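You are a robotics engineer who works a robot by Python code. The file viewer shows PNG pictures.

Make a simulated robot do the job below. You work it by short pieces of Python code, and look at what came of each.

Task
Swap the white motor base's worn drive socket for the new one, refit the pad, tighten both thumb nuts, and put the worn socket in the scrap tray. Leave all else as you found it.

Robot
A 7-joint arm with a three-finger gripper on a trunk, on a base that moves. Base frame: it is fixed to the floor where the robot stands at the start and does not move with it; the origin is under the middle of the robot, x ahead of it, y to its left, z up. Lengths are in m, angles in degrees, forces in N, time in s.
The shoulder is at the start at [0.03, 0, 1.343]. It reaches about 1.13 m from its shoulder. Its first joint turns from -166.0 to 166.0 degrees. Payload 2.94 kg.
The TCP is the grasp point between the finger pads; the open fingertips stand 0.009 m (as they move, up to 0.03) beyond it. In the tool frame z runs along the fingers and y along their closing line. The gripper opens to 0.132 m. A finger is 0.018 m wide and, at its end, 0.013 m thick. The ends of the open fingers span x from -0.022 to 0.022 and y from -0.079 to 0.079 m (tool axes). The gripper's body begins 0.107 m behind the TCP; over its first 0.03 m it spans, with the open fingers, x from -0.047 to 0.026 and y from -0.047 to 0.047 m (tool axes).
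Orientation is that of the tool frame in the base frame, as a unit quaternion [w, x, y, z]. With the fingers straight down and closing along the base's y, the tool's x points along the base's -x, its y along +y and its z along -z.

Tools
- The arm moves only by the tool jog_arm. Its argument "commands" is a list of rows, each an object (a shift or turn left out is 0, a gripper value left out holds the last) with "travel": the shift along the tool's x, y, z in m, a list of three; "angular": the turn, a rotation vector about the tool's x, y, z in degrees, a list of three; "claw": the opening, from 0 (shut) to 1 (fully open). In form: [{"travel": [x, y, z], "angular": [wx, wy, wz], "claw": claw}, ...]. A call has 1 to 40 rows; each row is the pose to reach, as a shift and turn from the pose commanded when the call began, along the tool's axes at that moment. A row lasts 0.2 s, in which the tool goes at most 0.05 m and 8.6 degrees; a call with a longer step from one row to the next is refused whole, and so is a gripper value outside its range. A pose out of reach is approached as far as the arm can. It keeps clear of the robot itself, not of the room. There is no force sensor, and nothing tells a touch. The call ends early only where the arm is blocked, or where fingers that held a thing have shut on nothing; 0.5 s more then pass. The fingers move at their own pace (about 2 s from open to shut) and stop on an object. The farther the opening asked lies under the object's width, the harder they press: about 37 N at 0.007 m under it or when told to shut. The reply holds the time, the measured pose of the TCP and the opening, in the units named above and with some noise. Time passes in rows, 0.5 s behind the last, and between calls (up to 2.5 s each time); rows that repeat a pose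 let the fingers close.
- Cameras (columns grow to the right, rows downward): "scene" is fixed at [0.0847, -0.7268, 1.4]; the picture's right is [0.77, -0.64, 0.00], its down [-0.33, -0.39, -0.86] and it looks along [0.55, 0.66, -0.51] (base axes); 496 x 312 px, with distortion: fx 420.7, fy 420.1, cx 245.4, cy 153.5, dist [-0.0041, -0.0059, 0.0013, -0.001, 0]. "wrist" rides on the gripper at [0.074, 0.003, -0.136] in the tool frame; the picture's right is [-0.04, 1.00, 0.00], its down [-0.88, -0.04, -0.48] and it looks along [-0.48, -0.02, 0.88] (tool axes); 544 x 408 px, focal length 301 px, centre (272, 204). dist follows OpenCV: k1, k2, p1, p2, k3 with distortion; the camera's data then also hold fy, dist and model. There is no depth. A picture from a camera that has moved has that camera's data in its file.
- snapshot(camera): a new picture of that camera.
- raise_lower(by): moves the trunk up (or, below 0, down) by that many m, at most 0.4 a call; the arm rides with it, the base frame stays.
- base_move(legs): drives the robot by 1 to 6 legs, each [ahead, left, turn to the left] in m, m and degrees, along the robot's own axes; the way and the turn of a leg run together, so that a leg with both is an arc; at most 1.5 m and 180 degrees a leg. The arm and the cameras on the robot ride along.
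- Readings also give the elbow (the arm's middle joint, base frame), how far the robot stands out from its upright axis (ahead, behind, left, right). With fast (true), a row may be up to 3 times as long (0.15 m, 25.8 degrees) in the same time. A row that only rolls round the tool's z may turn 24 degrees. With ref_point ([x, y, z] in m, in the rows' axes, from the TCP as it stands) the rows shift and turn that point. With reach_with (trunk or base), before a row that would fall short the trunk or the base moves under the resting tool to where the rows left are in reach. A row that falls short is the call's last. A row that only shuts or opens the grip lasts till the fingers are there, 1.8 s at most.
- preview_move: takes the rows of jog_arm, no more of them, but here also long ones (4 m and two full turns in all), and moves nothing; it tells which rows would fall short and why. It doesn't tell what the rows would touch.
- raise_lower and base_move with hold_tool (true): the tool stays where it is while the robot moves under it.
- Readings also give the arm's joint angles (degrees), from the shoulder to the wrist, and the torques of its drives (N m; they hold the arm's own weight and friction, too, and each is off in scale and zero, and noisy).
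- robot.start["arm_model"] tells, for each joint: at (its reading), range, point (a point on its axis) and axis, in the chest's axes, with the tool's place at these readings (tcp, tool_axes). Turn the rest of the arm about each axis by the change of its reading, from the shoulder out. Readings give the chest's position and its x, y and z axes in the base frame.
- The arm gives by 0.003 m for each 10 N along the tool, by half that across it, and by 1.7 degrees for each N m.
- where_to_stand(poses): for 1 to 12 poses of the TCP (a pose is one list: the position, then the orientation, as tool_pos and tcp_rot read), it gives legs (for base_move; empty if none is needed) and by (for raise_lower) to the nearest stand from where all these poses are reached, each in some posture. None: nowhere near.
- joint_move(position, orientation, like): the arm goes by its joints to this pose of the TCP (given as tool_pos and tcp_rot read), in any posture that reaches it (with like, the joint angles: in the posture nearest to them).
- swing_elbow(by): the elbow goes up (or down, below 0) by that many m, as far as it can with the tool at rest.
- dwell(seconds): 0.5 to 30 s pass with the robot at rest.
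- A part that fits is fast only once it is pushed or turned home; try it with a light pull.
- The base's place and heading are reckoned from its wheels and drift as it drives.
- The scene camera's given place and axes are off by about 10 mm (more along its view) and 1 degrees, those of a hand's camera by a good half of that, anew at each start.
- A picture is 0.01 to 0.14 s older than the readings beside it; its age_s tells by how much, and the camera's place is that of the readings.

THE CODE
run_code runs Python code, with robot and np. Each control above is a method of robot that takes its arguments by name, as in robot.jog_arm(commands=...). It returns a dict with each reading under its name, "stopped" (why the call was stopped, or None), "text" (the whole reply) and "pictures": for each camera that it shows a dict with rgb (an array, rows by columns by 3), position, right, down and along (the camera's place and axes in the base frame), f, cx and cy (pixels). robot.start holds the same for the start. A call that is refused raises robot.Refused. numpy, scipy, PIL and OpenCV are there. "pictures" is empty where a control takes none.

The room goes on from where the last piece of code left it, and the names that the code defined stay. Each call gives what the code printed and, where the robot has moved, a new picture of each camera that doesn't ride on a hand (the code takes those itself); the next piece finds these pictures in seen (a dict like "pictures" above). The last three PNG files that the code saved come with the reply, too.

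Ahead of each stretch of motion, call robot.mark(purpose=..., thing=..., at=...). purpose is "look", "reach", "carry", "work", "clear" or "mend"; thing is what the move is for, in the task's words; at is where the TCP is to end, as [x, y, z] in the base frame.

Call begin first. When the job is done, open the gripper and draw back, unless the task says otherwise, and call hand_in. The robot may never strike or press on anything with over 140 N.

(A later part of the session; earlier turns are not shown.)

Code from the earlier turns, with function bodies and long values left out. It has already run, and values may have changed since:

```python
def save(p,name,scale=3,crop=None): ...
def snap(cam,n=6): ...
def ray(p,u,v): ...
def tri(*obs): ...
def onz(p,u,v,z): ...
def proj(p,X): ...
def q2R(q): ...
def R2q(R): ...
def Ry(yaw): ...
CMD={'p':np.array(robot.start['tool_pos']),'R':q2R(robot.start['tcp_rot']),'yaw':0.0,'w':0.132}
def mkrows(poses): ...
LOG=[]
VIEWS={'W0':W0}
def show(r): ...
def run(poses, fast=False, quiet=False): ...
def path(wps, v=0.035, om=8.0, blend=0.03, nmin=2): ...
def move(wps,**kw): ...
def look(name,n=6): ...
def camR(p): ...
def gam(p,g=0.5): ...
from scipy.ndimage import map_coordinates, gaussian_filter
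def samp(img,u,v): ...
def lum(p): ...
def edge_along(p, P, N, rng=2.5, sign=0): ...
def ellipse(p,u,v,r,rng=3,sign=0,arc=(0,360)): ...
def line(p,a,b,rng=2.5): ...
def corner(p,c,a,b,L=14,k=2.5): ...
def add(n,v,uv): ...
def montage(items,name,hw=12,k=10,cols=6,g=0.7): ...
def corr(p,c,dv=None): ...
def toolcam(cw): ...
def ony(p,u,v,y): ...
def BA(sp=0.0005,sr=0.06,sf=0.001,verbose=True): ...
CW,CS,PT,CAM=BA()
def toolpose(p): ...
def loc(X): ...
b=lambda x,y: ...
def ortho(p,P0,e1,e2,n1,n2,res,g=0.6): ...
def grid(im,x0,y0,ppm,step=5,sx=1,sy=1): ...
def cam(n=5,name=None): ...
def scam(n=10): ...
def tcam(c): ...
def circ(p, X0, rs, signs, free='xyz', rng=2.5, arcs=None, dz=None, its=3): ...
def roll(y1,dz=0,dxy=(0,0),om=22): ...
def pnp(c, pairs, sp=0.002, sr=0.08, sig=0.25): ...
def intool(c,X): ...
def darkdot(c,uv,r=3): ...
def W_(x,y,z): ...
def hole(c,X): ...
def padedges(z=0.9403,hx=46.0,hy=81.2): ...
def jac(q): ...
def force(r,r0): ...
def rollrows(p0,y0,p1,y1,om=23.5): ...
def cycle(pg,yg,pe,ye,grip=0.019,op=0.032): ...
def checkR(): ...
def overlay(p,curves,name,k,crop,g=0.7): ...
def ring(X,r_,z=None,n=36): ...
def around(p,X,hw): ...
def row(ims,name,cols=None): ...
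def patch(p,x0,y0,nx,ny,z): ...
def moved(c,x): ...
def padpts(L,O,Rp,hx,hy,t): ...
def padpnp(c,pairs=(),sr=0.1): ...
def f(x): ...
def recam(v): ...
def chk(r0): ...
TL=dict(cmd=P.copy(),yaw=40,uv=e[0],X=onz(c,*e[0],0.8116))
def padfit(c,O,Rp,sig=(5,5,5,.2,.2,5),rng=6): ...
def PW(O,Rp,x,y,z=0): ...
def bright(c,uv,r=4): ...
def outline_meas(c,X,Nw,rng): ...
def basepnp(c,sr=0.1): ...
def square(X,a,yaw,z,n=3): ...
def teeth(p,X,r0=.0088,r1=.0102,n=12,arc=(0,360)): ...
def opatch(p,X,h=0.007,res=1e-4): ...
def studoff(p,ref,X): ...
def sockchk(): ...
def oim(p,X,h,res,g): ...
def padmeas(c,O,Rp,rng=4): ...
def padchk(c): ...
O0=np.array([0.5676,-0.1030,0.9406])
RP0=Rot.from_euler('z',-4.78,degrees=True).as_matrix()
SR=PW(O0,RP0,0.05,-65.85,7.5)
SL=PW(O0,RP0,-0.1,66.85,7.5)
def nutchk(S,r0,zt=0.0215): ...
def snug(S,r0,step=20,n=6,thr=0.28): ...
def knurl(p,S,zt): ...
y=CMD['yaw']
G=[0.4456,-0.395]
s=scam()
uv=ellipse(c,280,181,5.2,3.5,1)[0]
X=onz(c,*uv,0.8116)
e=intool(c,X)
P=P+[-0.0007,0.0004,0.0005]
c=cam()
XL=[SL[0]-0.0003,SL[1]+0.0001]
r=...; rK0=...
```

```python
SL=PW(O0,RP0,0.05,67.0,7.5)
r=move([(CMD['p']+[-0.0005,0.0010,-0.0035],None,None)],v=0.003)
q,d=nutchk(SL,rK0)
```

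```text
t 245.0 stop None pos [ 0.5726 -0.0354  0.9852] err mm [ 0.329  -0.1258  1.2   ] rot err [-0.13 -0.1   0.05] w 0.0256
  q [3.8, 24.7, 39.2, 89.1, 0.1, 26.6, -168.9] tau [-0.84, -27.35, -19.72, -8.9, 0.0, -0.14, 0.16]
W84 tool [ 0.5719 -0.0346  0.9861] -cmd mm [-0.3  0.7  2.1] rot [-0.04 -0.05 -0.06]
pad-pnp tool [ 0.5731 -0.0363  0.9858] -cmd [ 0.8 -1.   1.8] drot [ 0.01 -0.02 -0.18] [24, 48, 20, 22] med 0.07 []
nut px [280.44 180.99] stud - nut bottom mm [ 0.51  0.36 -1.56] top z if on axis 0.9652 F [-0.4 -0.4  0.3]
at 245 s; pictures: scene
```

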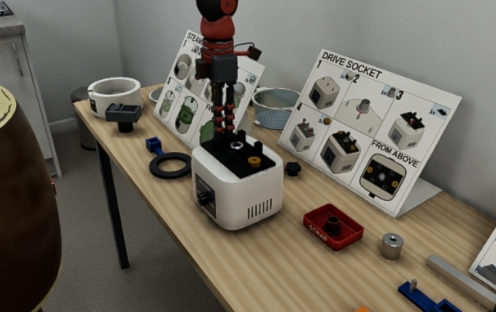

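```python
P=CMD['p']+[0.0002,0.0001,0]
r=run([(P+[0,0,-z],165,None) for z in(.0005,.002,.004,.0055,.0065)])
q,d=nutchk(SL,rK0)
XL=list(CMD['p'][:2])
if d[2]>0.003 and np.hypot(*d[:2])<0.0006:
    robot.mark(purpose='work',thing='left thumb nut',at=[SL[0],SL[1],0.977])
    r=run(rollrows(np.array(XL+[0.9768]),165,XL+[0.9755],-172))
    q,d=nutchk(SL,rK0)
save(gam(q,.6),'w.png',4,(150,90,420,300))
```

```text
t 246.2 stop None pos [ 0.5731 -0.0345  0.9801] err mm [0.629  0.6742 2.6   ] rot err [-0.01 -0.11  0.05] w 0.0256
  q [3.7, 25.3, 39.4, 88.7, 0.2, 26.2, -168.8] tau [-0.86, -26.35, -19.78, -9.13, -0.02, -0.64, 0.09]
W85 tool [ 0.5722 -0.0361  0.9801] -cmd mm [-0.2 -0.9  2.6] rot [-0.01  0.03 -0.08]
pad-pnp tool [ 0.5733 -0.036   0.9797] -cmd [ 0.9 -0.8  2.2] drot [ 0.04 -0.02 -0.05] [25, 46, 11, 22] med 0.09 []
nut px [280.36 181.41] stud - nut bottom mm [ 0.55 -0.07  4.54] top z if on axis 0.9594 F [-2.1 -0.3  3. ]
t 249.8 stop None pos [ 0.5718 -0.0339  0.9801] err mm [-0.671   1.2742  4.6   ] rot err [-0.11 -0.01  0.26] w 0.0256
  q [3.7, 25.3, 40.1, 87.9, -0.1, 26.5, 168.1] tau [-0.06, -25.96, -20.41, -10.28, -0.14, -1.61, 0.17]
W86 tool [ 0.5725 -0.0351  0.9802] -cmd mm [-0.   0.1  4.7] rot [-0.13  0.03  0.12]
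pad-pnp tool [ 0.5733 -0.0359  0.9787] -cmd [ 0.8 -0.7  3.2] drot [ 0.06 -0.01  0.06] [18, 48, 20, 15] med 0.1 []
nut px [280.46 181.69] stud - nut bottom mm [0.68 0.16 5.48] top z if on axis 0.9588 F [-5.2  1.2  6.2]
at 250 s; pictures: scene, w.png
```

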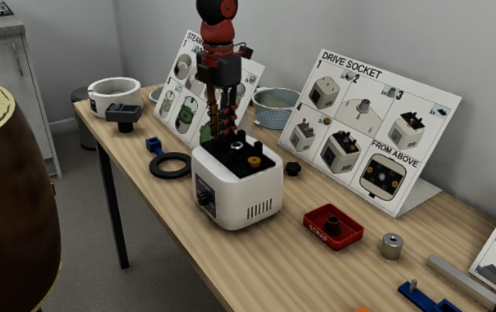

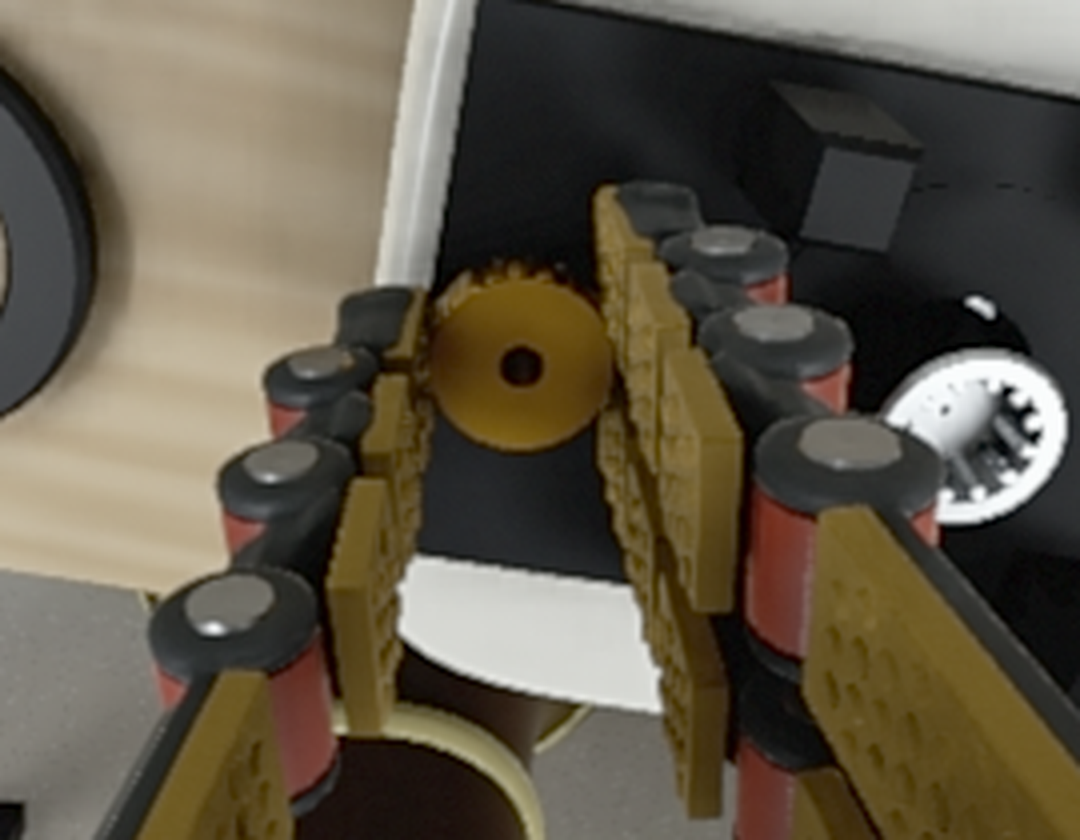

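```python
XL=[XL[0]-0.0003,XL[1]-0.0004]
for i in (1,2,3):
    zg=0.9790-0.00094*i
    r=cycle(XL+[zg],165,XL+[zg-0.002],-172)
    q,d=nutchk(SL,rK0)
    if r['stopped'] or r['joint torques'][6]>0.3: break
```

```text
t 258.5 stop None pos [ 0.5724 -0.0335  0.9784] err mm [0.229  2.0742 2.34  ] rot err [ 0.11  0.01 -0.2 ] w 0.0256
  q [3.8, 24.9, 40.8, 87.6, 0.3, 26.5, 168.1] tau [1.04, -26.08, -19.4, -8.64, -0.48, 0.01, 0.03]
W87 tool [ 0.5722 -0.0355  0.9788] -cmd mm [0.1 0.  2.7] rot [ 0.05  0.06 -0.2 ]
pad-pnp tool [ 0.5736 -0.0359  0.978 ] -cmd [ 1.5 -0.3  2. ] drot [ 0.03 -0.02  0.08] [18, 46, 19, 15] med 0.1 []
nut px [280.45 182.11] stud - nut bottom mm [0.59 0.06 6.18] top z if on axis 0.9578 F [0.2 3.1 1. ]
t 267.2 stop None pos [ 0.573  -0.0348  0.9761] err mm [0.829  0.7742 0.98  ] rot err [-0.11 -0.01 -0.2 ] w 0.0252
  q [3.8, 24.9, 40.9, 87.4, 0.0, 26.6, 168.4] tau [0.97, -26.32, -18.88, -8.39, -0.14, -0.29, 0.1]
W88 tool [ 0.5731 -0.0354  0.9775] -cmd mm [1.  0.2 2.4] rot [-0.17  0.06 -0.2 ]
pad-pnp tool [ 0.5739 -0.0362  0.9772] -cmd [ 1.7 -0.7  2. ] drot [0.08 0.   0.02] [18, 48, 19, 14] med 0.1 []
nut px [279.66 182.42] stud - nut bottom mm [0.56 0.12 7.04] top z if on axis 0.9569 F [-0.7  2.1  3. ]
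t 275.8 stop None pos [ 0.5726 -0.0354  0.9764] err mm [0.429  0.1742 2.22  ] rot err [-0.11 -0.12 -0.2 ] w 0.0252
  q [3.8, 24.7, 41.4, 87.2, 0.1, 26.4, 168.4] tau [1.01, -26.84, -19.14, -8.35, -0.27, -0.42, 0.01]
W89 tool [ 0.5731 -0.0345  0.9778] -cmd mm [0.9 1.1 3.6] rot [-0.21 -0.05 -0.27]
pad-pnp tool [ 0.5732 -0.0357  0.9763] -cmd [ 1.  -0.2  2.2] drot [ 0.1  -0.    0.01] [18, 48, 19, 14] med 0.12 []
nut px [280.58 181.24] stud - nut bottom mm [0.47 0.08 7.87] top z if on axis 0.9559 F [-0.9  2.5  2.9]
at 276 s; pictures: scene
```

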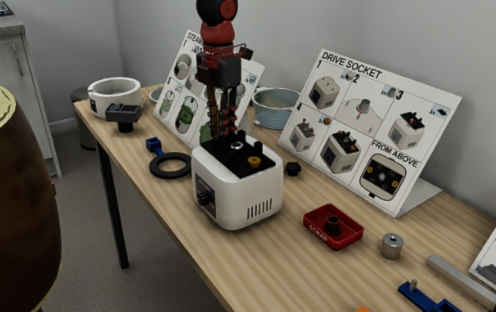

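```python
XL=[XL[0],XL[1]+0.0003]
zg=0.9790-0.00094*4;pg=np.array(XL+[zg])
r=run([(CMD['p'],CMD['yaw'],0.032)]+rollrows(CMD['p'],CMD['yaw'],pg,60)+[(pg,60,0.012)]+rollrows(pg,60,pg-[0,0,.0013],-65,om=13))
q,d=nutchk(SL,rK0)
if r['joint torques'][6]<0.26: q,d=snug(SL,rK0,20,3,0.26)
qa=padpnp(cam(15))
save(gam(q,.6),'w.png',4,(150,90,420,300))
```

```text
t 282.8 stop None pos [ 0.573  -0.0358  0.9764] err mm [ 0.829  -0.5258  2.46  ] rot err [-0.23  0.28  0.32] w 0.0252
  q [3.6, 25.1, 41.1, 87.1, -0.4, 26.8, 61.3] tau [-1.74, -24.36, -18.37, -8.96, 0.68, -0.73, 0.37]
W90 tool [ 0.5722 -0.0368  0.9774] -cmd mm [ 0.1 -1.5  3.4] rot [-0.25  0.25  0.32]
pad-pnp tool [ 0.5724 -0.0362  0.9768] -cmd [ 0.3 -1.   2.8] drot [ 0.09 -0.02  0.06] [50, 15, 10, 15] med 0.11 []
nut px [280.56 180.69] stud - nut bottom mm [0.46 0.04 7.43] top z if on axis 0.9549 F [-2.7 -3.3  6.4]
W91 tool [ 0.5722 -0.0368  0.9774] -cmd mm [ 0.1 -1.5  3.4] rot [-0.25  0.25  0.32]
pad-pnp tool [ 0.5724 -0.0362  0.9768] -cmd [ 0.3 -1.   2.8] drot [ 0.09 -0.02  0.06] [50, 15, 10, 15] med 0.11 []
at 283 s; pictures: scene, w.png
```

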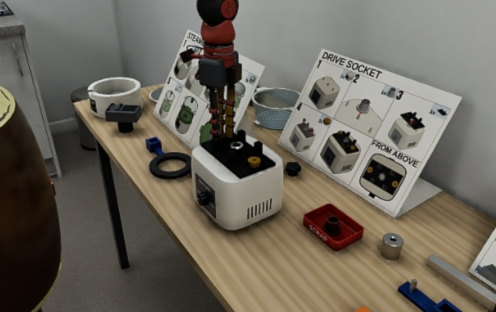

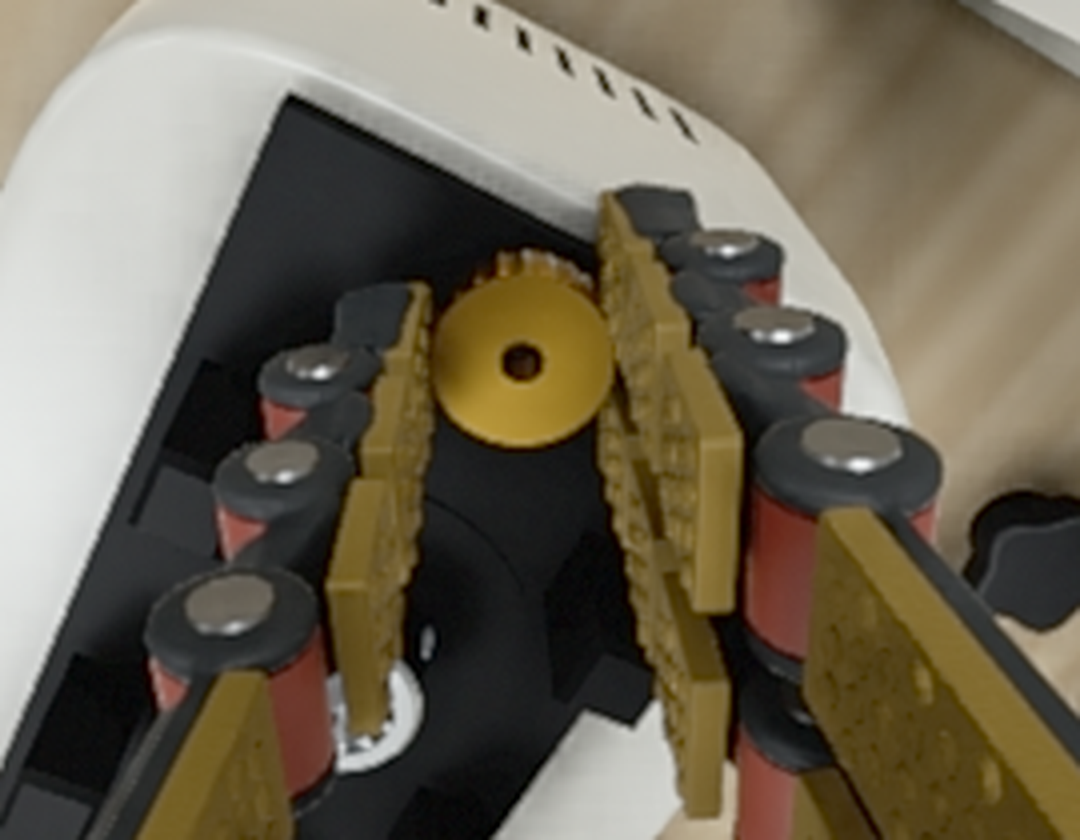

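```python
y=CMD['yaw'];P=CMD['p']+[-0.0002,-0.0003,0]
r=run([(P,y-5,None),(P,y-12,None),(P,y-18,None),(P,y-22.5,None)])
q,d=nutchk(SL,rK0);qb=padpnp(cam(15))
row([knurl(p,SL,.955).crop((120,0,760,120)).resize((1280,240)) for p in(qa,qb)],'a.png',1)
```

```text
t 283.9 stop None pos [ 0.5715 -0.0337  0.9765] err mm [-0.471   1.8742  2.56  ] rot err [-0.17  0.32  0.82] w 0.0252
  q [3.6, 24.9, 41.2, 87.2, -0.3, 26.6, 83.3] tau [0.49, -26.12, -20.14, -9.16, 0.35, -0.43, 0.55]
W92 tool [ 0.5721 -0.0347  0.976 ] -cmd mm [0.2 0.9 2. ] rot [-0.22  0.1   0.8 ]
pad-pnp tool [ 0.5729 -0.0353  0.9758] -cmd [0.9 0.3 1.8] drot [0.02 0.02 0.  ] [16, 8, 18, 21] med 0.19 []
nut px [279.69 182.75] stud - nut bottom mm [0.41 0.57 8.42] top z if on axis 0.9554 F [-1.4  0.1  1.8]
W93 tool [ 0.5721 -0.0347  0.976 ] -cmd mm [0.2 0.9 2. ] rot [-0.22  0.1   0.8 ]
pad-pnp tool [ 0.5729 -0.0353  0.9757] -cmd [0.9 0.3 1.8] drot [ 0.02  0.02 -0.  ] [16, 8, 18, 20] med 0.18 []
at 284 s; pictures: scene, a.png
```

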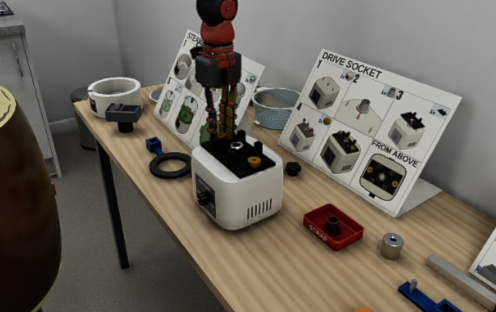

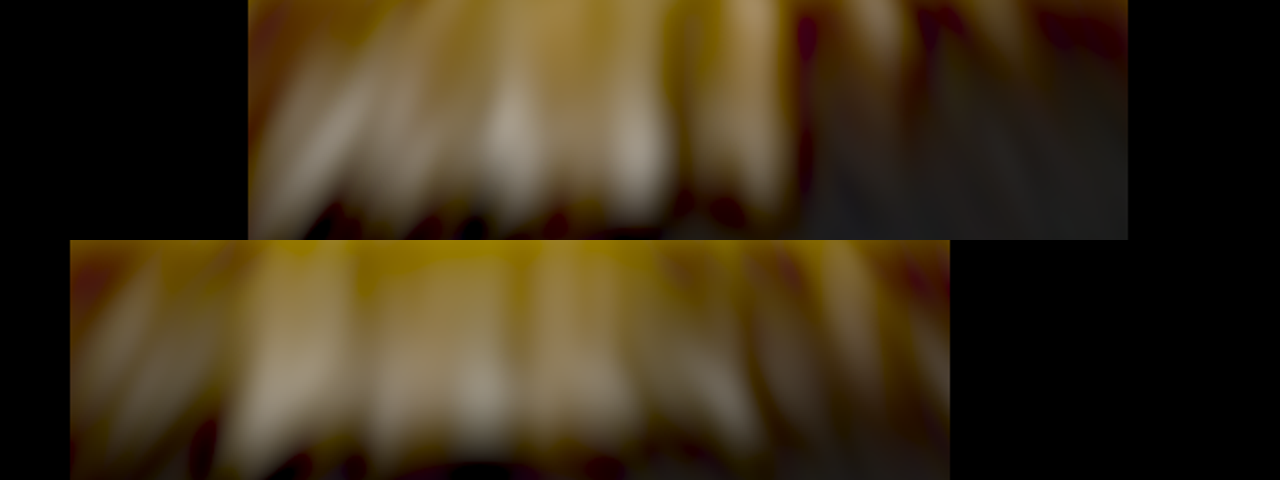

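```python
y=CMD['yaw'];P=CMD['p'].copy()
r=run([(P,y-4,None),(P,y-7.5,None)])
qc=padpnp(cam(15));print(ellipse(qc,280,182,5.2,3.5,1))
row([knurl(p,SL,.955).crop((120,0,760,120)).resize((1280,240)) for p in(qa,qb,qc)],'a.png',1)
```

```text
t 284.7 stop None pos [ 0.5717 -0.0338  0.9764] err mm [-0.271   1.7742  2.46  ] rot err [-0.32  0.01  1.03] w 0.0255
  q [3.6, 25.0, 41.2, 87.1, -0.6, 26.6, 91.0] tau [0.7, -26.04, -18.54, -8.2, 0.21, -0.64, 0.53]
W94 tool [ 0.5728 -0.0358  0.9774] -cmd mm [ 0.8 -0.3  3.5] rot [-0.39  0.13  0.97]
pad-pnp tool [ 0.5732 -0.0353  0.9761] -cmd [1.3 0.3 2.2] drot [ 0.13 -0.02  0.06] [19, 3, 20, 24] med 0.15 []
(array([279.5557, 182.5268]), (10.16, 10.61), 0.08, 72)
at 285 s; pictures: scene, a.png
```

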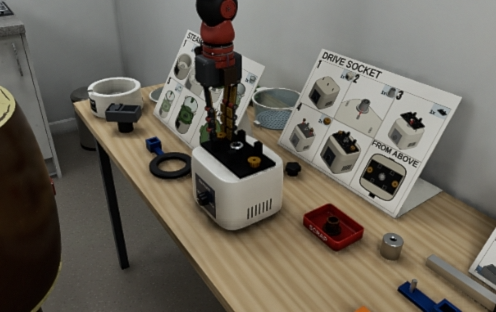

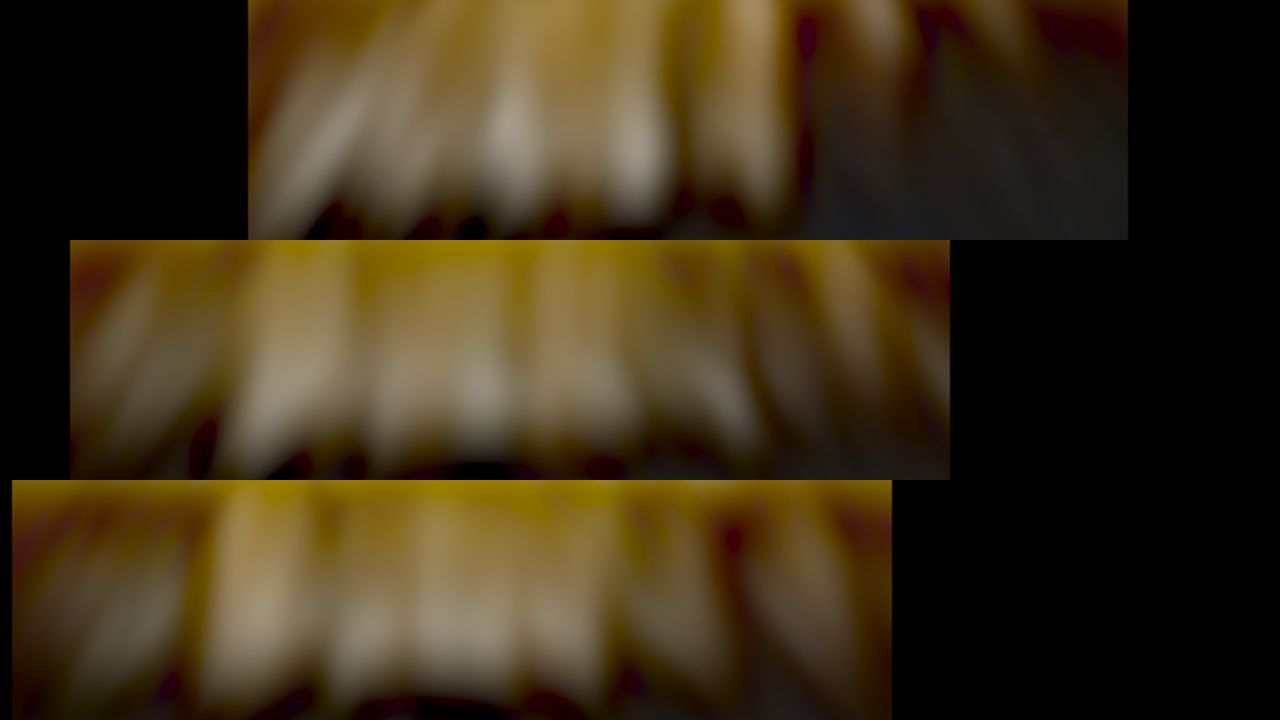

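```python
def kphase(p,zt=.955,n=24):
    X=onz(p,*ellipse(p,280,181,5.2,3.5,1)[0],zt);dc=p['position']-X;a0=np.arctan2(dc[1],dc[0]);out=[]
    for ac,rs,zs in((a0,[.0134],np.arange(.002,.008,.0005)),(a0+np.pi,np.arange(.0128,.0140,.0002),[.0005]),(a0,np.arange(.0128,.0138,.0002),[0])):
        t=np.radians(np.arange(-45,45,.5));A=ac+t;Y=0
        for r_ in rs:
            for z in zs:
                uv=proj(p,X+np.c_[r_*np.cos(A),r_*np.sin(A),-z+0*A]);Y=Y+samp(lum(p),uv[:,0],uv[:,1])[:,0]/len(rs)/len(zs)
        Y=Y-gaussian_filter(Y,16);w=np.cos(2*t)**2;z=(Y*w*np.exp(1j*n*A)).sum()/w.sum()
        out.append((round(float(np.degrees(np.angle(z))/n),1),round(float(abs(z)),1)))
    return round(float(np.degrees(a0)),1),out
import io,contextlib
for v in('W75','W76','W77','W78','W79','W91','W93','W94','W11','W12','W3','W22','W23'):
    with contextlib.redirect_stdout(io.StringIO()): p=padpnp(recam(v)) if int(v[1:])>60 else recam(v)
    print(v,kphase(p))
row([overlay(VIEWS[v],[],None,8,(250,148,310,208),.5) for v in('W76','W78','W79','W91','W93','W94')],'a.png',3)
```

```text
W75 (-108.4, [(-1.3, 1.0), (-0.7, 1.1), (-0.0, 1.8)])
W76 (-148.6, [(5.6, 5.4), (-0.9, 0.7), (4.6, 3.3)])
W77 (-176.4, [(5.6, 0.3), (0.4, 0.9), (5.8, 1.9)])
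W78 (-176.4, [(5.4, 0.4), (0.2, 0.8), (5.8, 2.0)])
W79 (177.8, [(5.0, 1.7), (0.8, 0.6), (2.8, 1.3)])
W91 (115.8, [(3.7, 6.9), (-0.5, 0.8), (4.0, 2.9)])
W93 (93.6, [(-3.6, 1.7), (-6.3, 1.3), (-3.9, 1.2)])
W94 (86.4, [(-0.5, 0.8), (5.8, 1.0), (-1.4, 1.2)])
W11 (-1.2, [(6.6, 1.5), (0.1, 0.1), (-5.7, 0.2)])
W12 (-1.0, [(-5.2, 0.4), (3.2, 0.2), (-6.4, 3.2)])
W3 (-1.8, [(-0.3, 0.1), (-4.2, 0.1), (2.5, 0.1)])
W22 (4.5, [(-5.0, 0.3), (4.8, 0.0), (-0.7, 0.5)])
W23 (9.2, [(-3.5, 2.0), (-3.4, 0.8), (-5.4, 2.9)])
at 285 s; pictures: a.png
```

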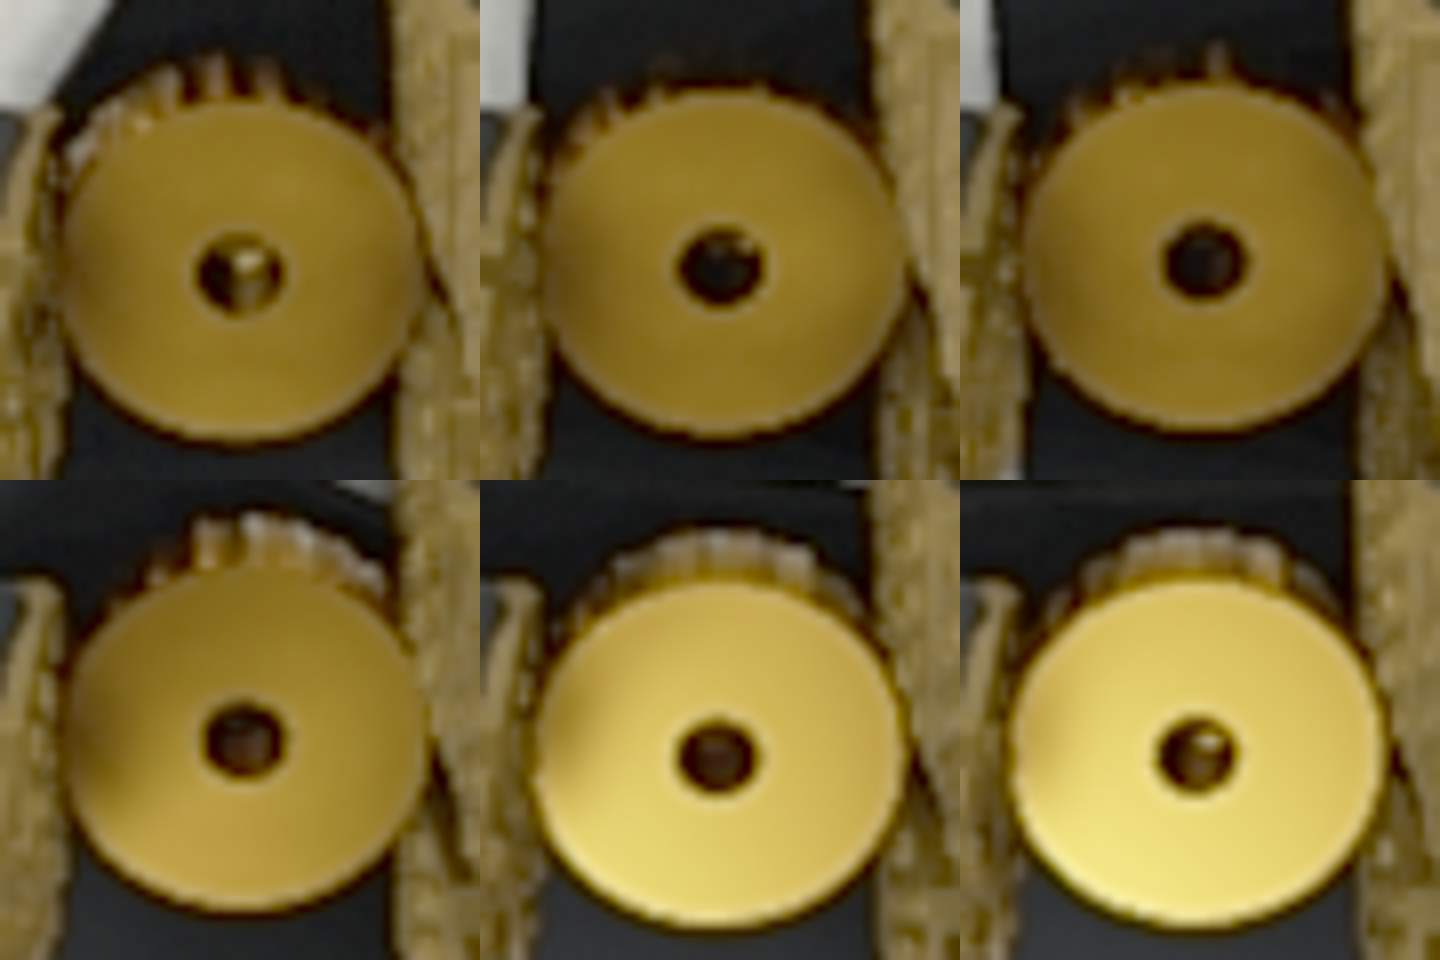

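```python
P=CMD['p'].copy();y=CMD['yaw']
robot.mark(purpose='clear',thing='left thumb nut',at=P.tolist())
r=run([(P,y,0.036)],quiet=True)
robot.mark(purpose='reach',thing='right thumb nut',at=[SR[0],SR[1],0.976])
XY=[0.5613,-0.1686]
r=move([([P[0],P[1],1.018],-90,None),(XY+[1.018],-65,None),(XY+[0.990],-60,None),(XY+[0.9738],-60,None)],v=0.022,blend=0.014)
rK1=r
q,d=nutchk(SR,rK1);print(intool(q,np.r_[SR[:2],.955]));qa=q
save(gam(q,.6),'w.png',2.5)
```

```text
t 289.3 stop None pos [ 0.561  -0.1651  0.9775] err mm [-0.3  3.5  3.7] rot err [-0.16 -0.04 -0.  ] w 0.0357
  q [17.5, 26.2, 40.4, 85.6, -0.1, 27.4, 42.6] tau [-0.56, -27.81, -19.72, -8.63, 0.01, -0.1, 0.12]
W95 tool [ 0.5627 -0.1685  0.9773] -cmd mm [1.4 0.1 3.5] rot [-0.08 -0.21 -0.08]
pad-pnp tool [ 0.5613 -0.1683  0.9768] -cmd [0.  0.3 3. ] drot [-0.01 -0.   -0.03] [27, 22, 12, 0] med 0.07 []
nut px [280.59 181.12] stud - nut bottom mm [ 0.07 -0.15  7.42] top z if on axis 0.9548 F [-0. -0. -0.]
[-0.6153  0.4906 21.7856]
at 289 s; pictures: scene, w.png
```

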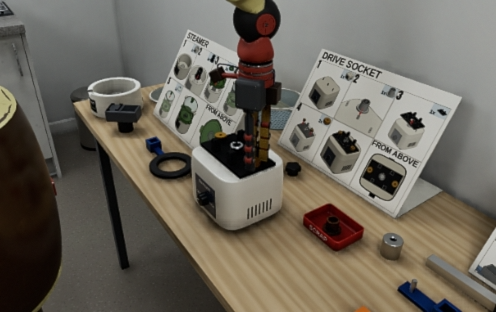

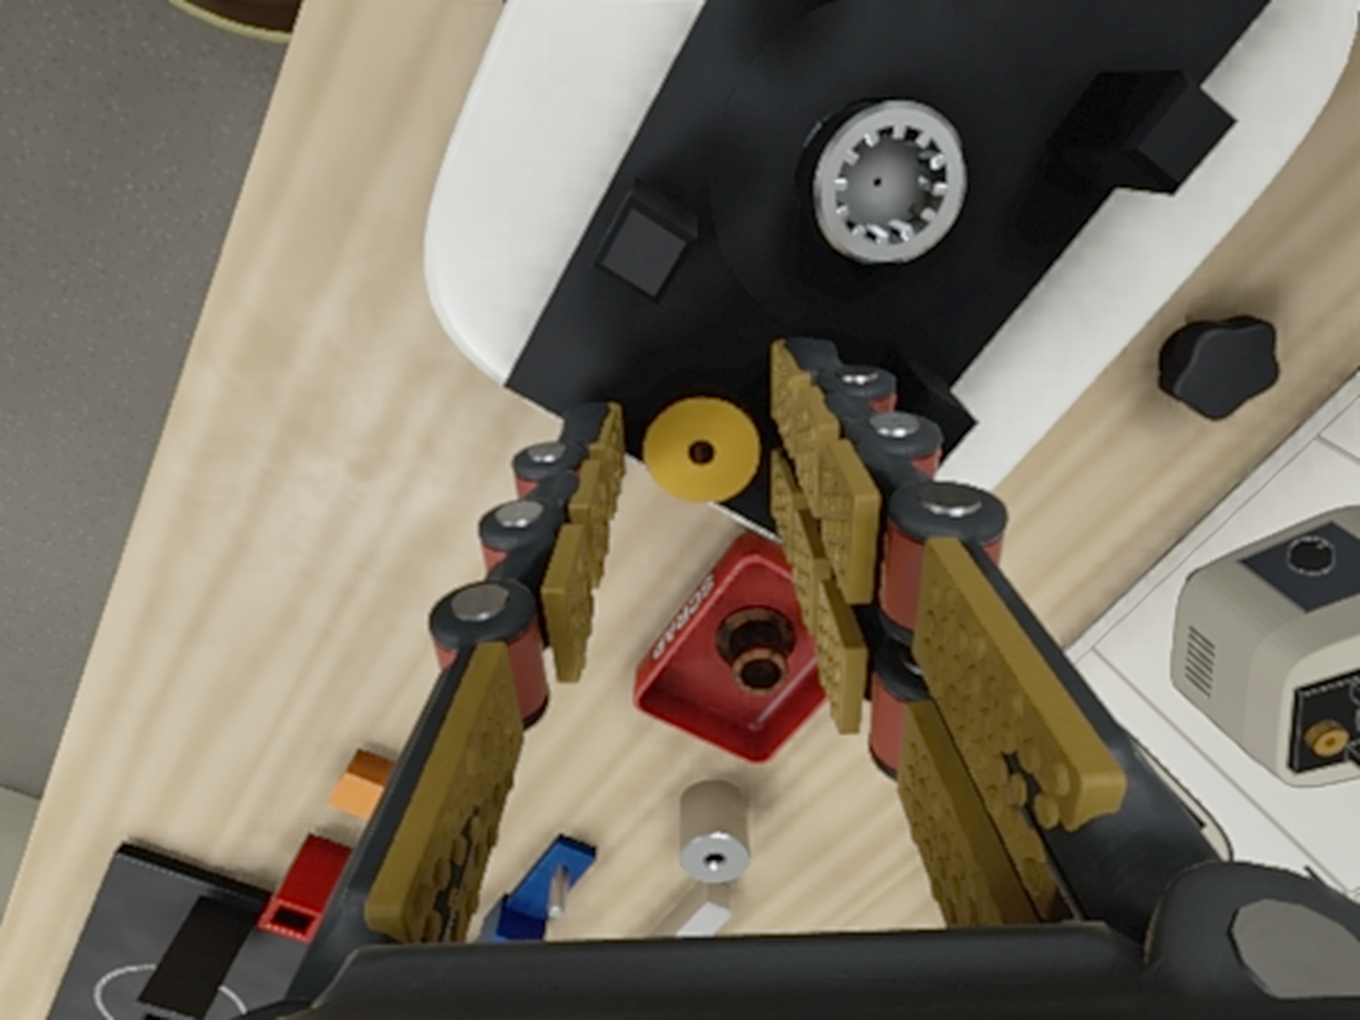

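```python
robot.mark(purpose='work',thing='right thumb nut',at=[SR[0],SR[1],0.976])
P=CMD['p']+[0.0003,-0.0001,0]
r=run([(CMD['p'].copy(),-60,0.012)]+[(P,-60-a,None) for a in(2,7,14,21,28,33,35)])
q,d=nutchk(SR,rK1)
```

```text
t 291.8 stop None pos [ 0.5609 -0.1669  0.9748] err mm [-0.7  1.8  1. ] rot err [ 0.32 -0.01  0.7 ] w 0.0249
  q [17.7, 26.4, 40.3, 85.4, 0.9, 27.7, 75.9] tau [2.0, -28.09, -20.46, -9.08, -0.25, -0.37, 0.35]
W96 tool [ 0.5623 -0.1665  0.9762] -cmd mm [0.7 2.2 2.4] rot [ 0.29 -0.02  0.55]
pad-pnp tool [ 0.5621 -0.1674  0.9759] -cmd [0.5 1.3 2.1] drot [-0.   -0.    0.13] [27, 22, 2, 0] med 0.11 []
nut px [279.87 182.71] stud - nut bottom mm [ 0.13 -0.03  8.34] top z if on axis 0.9545 F [ 0.3  3.6 -0.2]
at 292 s; pictures: scene
```

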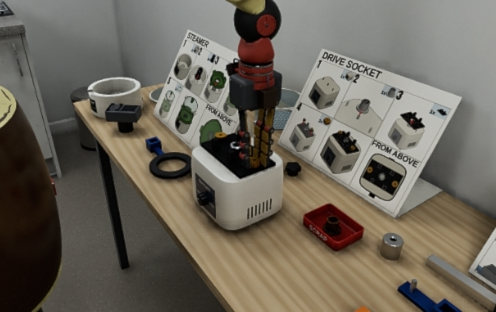

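```python
P=CMD['p'].copy();y=CMD['yaw']
robot.mark(purpose='clear',thing='right thumb nut',at=[0.52,-0.17,1.10])
r=run([(P,y,0.035)],quiet=True)
r=move([([P[0],P[1],1.03],y+1,0.036),([0.52,-0.17,1.10],-50,0.132)],v=0.025,blend=0.015)
c=cam(8);s=scam()
print(LOG[-1]['gripper_width'])
q=padpnp(c)
for nm,S in(('R',SR),('L',SL-[0.00045,0,0])):
    o,d=ray(q,*hole(q,np.r_[S[:2],.955]));k=(S[:2]-o[:2])@d[:2]/(d[:2]@d[:2]);print(nm,o+k*d)
save(gam(c,.7),'w.png',2.5)
row([overlay(p,[],None,7,(185,120,295,240),.6) for p in (CAM['S'],s)],'a.png')
row([overlay(p,[],None,2.4,(0,0,496,312),1) for p in (CAM['S'],s)],'b.png',1)
```

```text
t 295.2 stop None pos [ 0.5225 -0.1671  1.1005] err mm [2.5 2.9 0.5] rot err [ 0.01 -0.26  0.2 ] w 0.1321
  q [19.1, 10.7, 37.3, 96.0, 0.2, 35.6, 30.5] tau [-0.7, -23.29, -20.09, -10.14, 0.02, -0.02, 0.16]
W97 tool [ 0.5226 -0.1695  1.1011] -cmd mm [2.6 0.5 1.1] rot [-0.06 -0.35  0.2 ]
0.1321
pad-pnp tool [ 0.5203 -0.1701  1.1022] -cmd [ 0.3 -0.1  2.2] drot [-0.01 -0.01 -0.05] [43, 39, 23, 12] med 0.08 []
R [ 0.5621 -0.1687  0.955 ]
L [ 0.5728 -0.0363  0.9554]
at 295 s; pictures: scene, w.png, a.png, b.png
```

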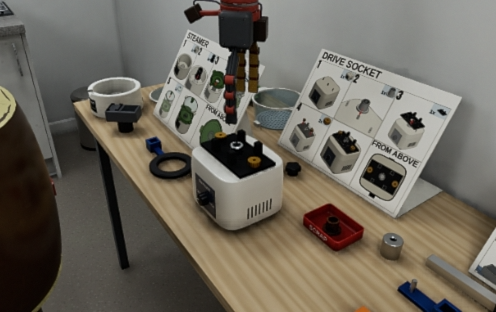

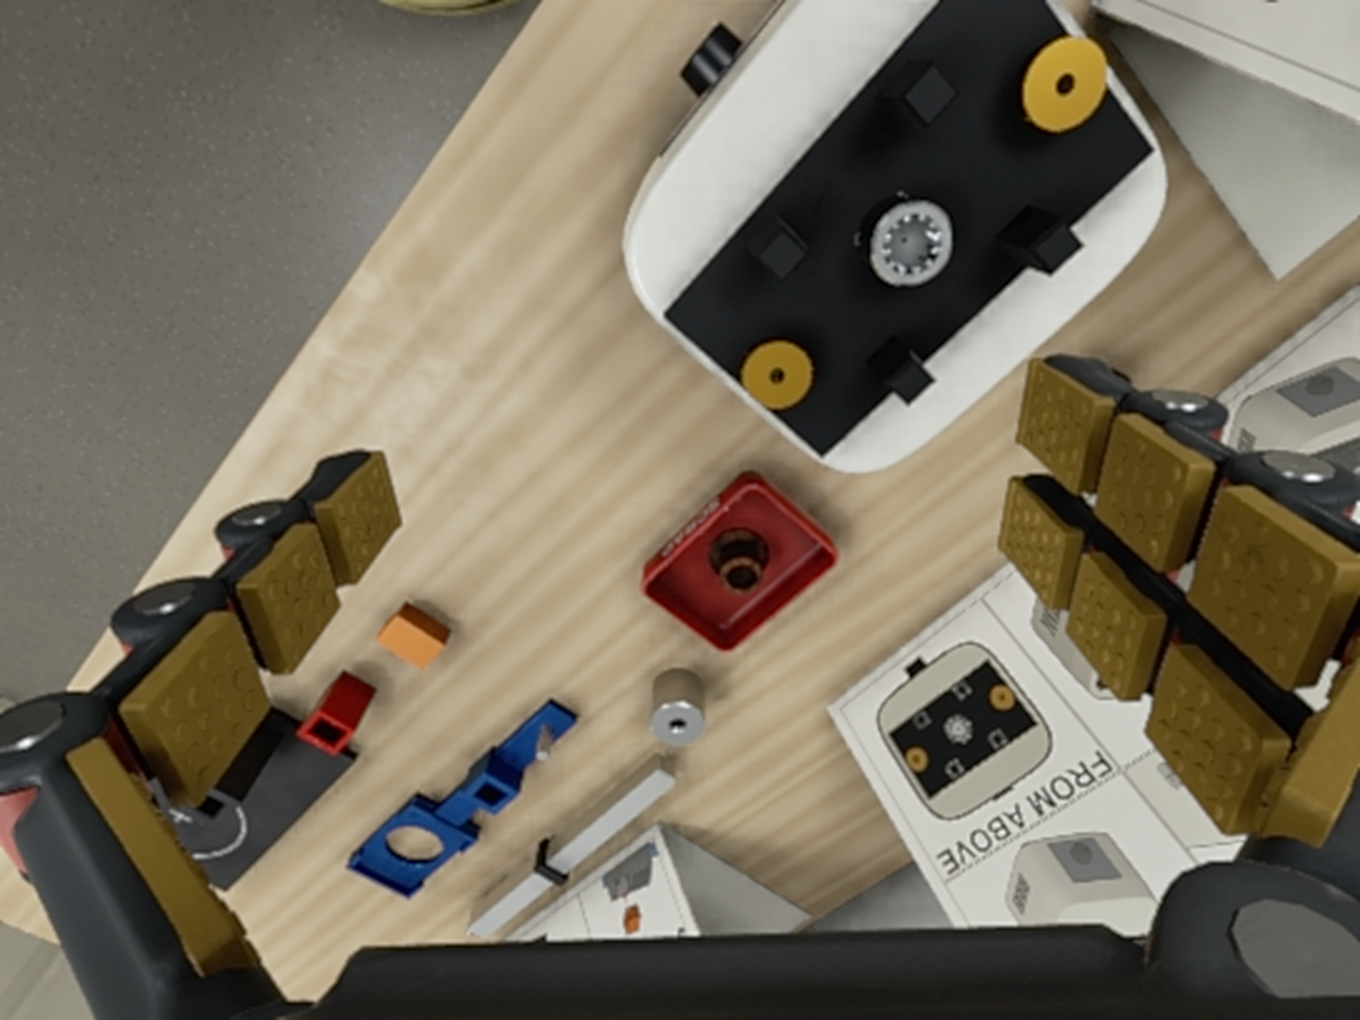

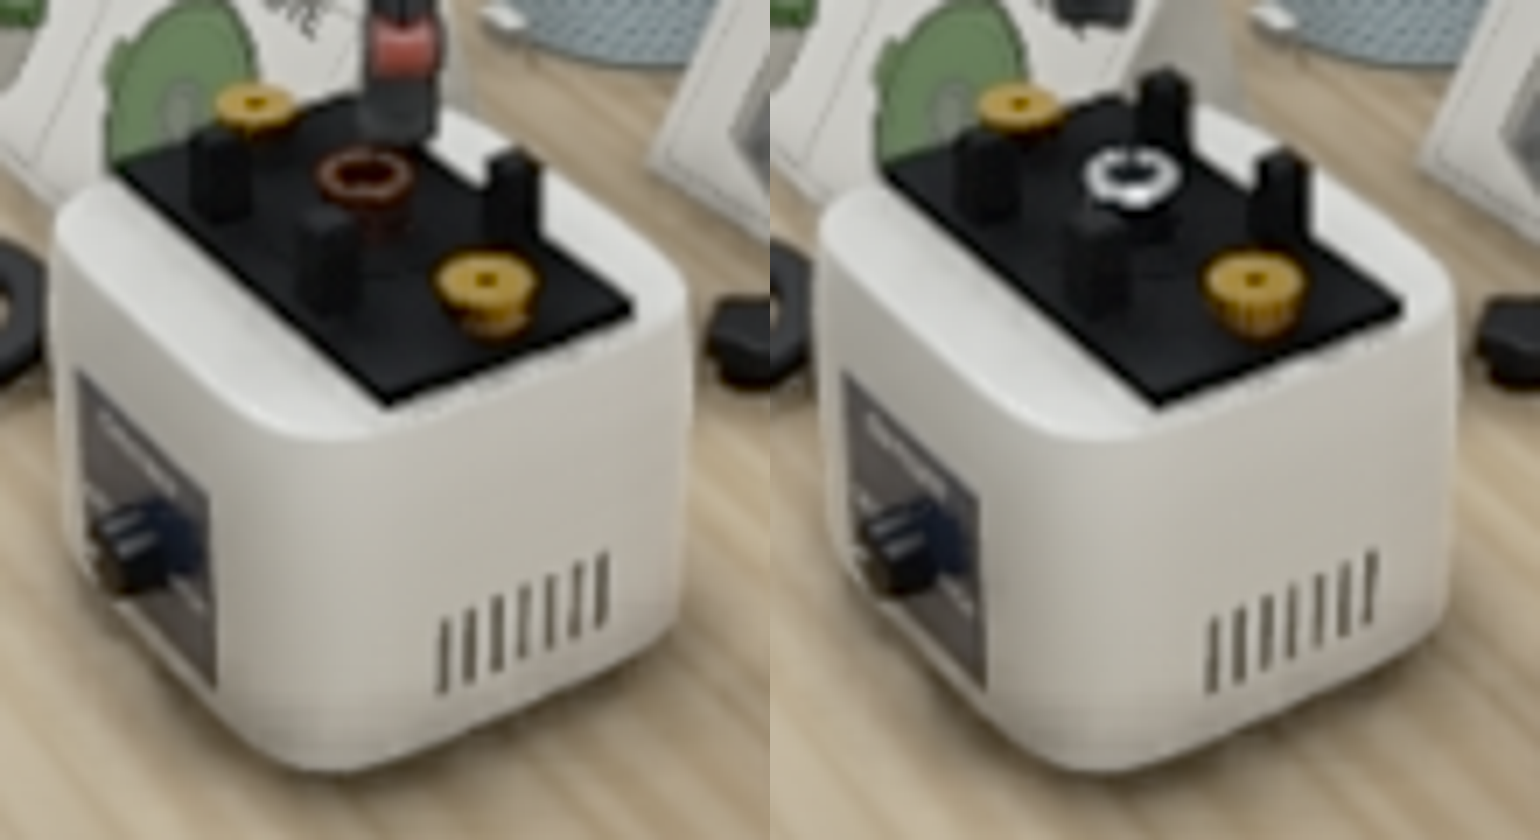

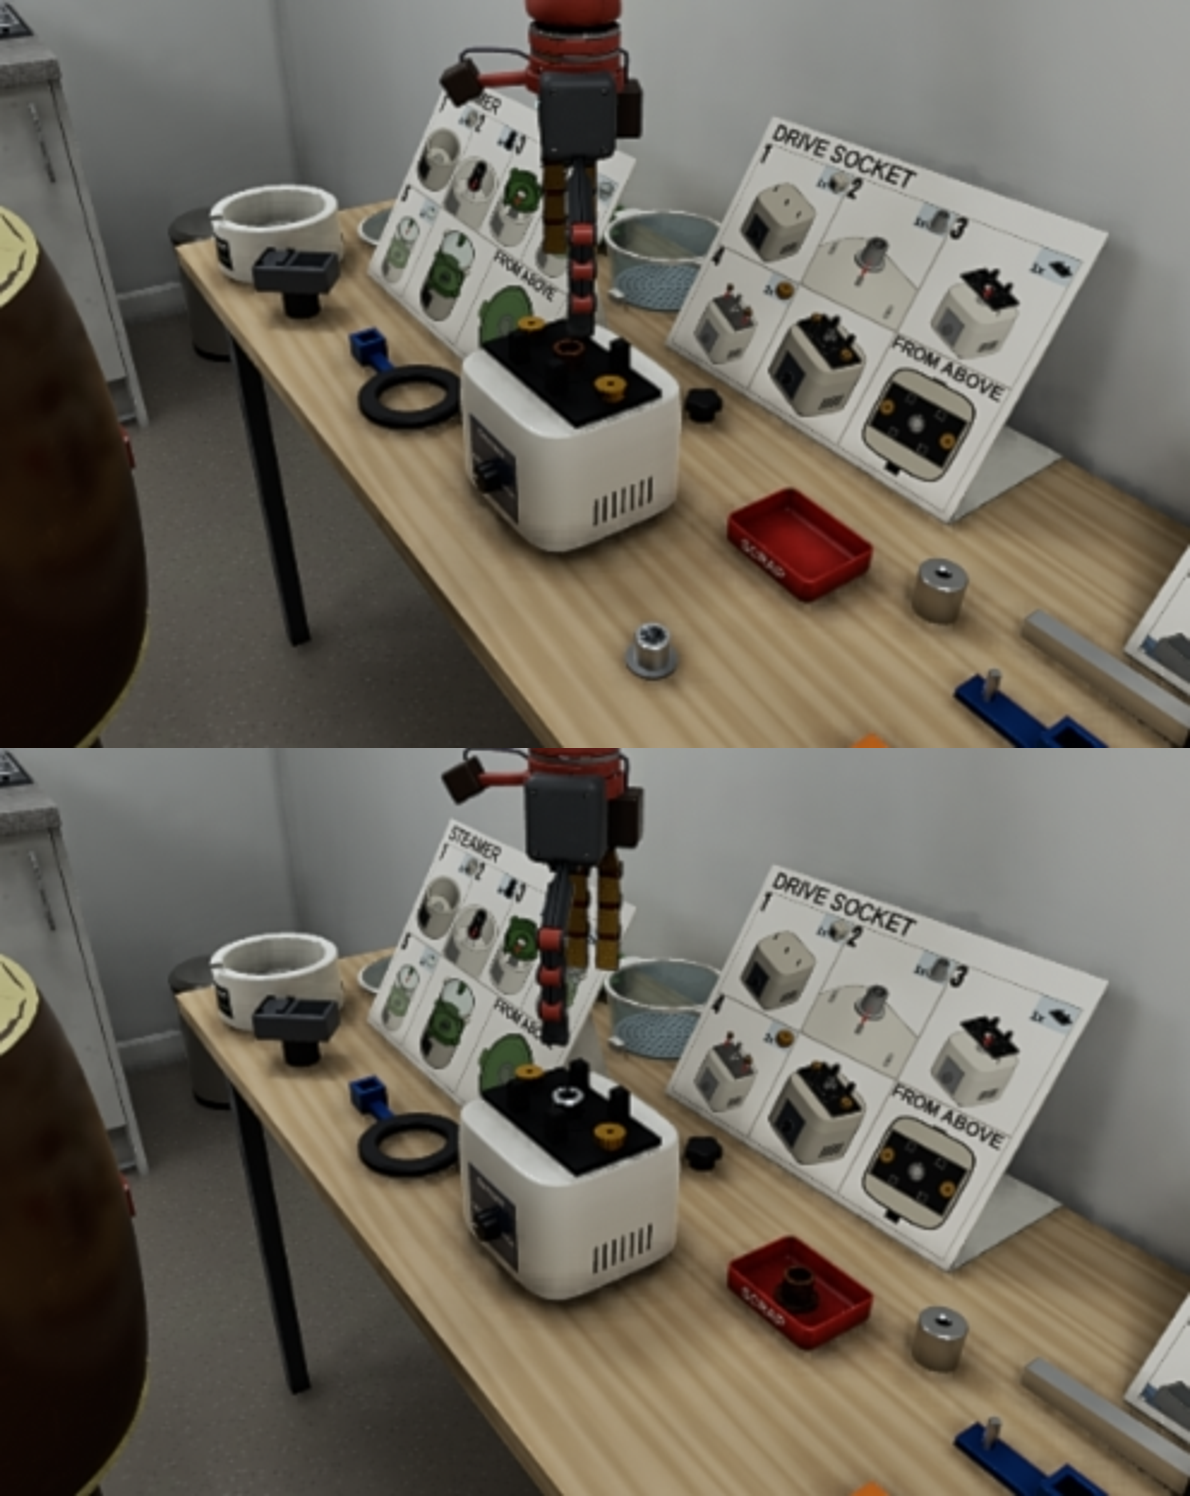

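Request:
hand_in()

```text
Handed in.
```

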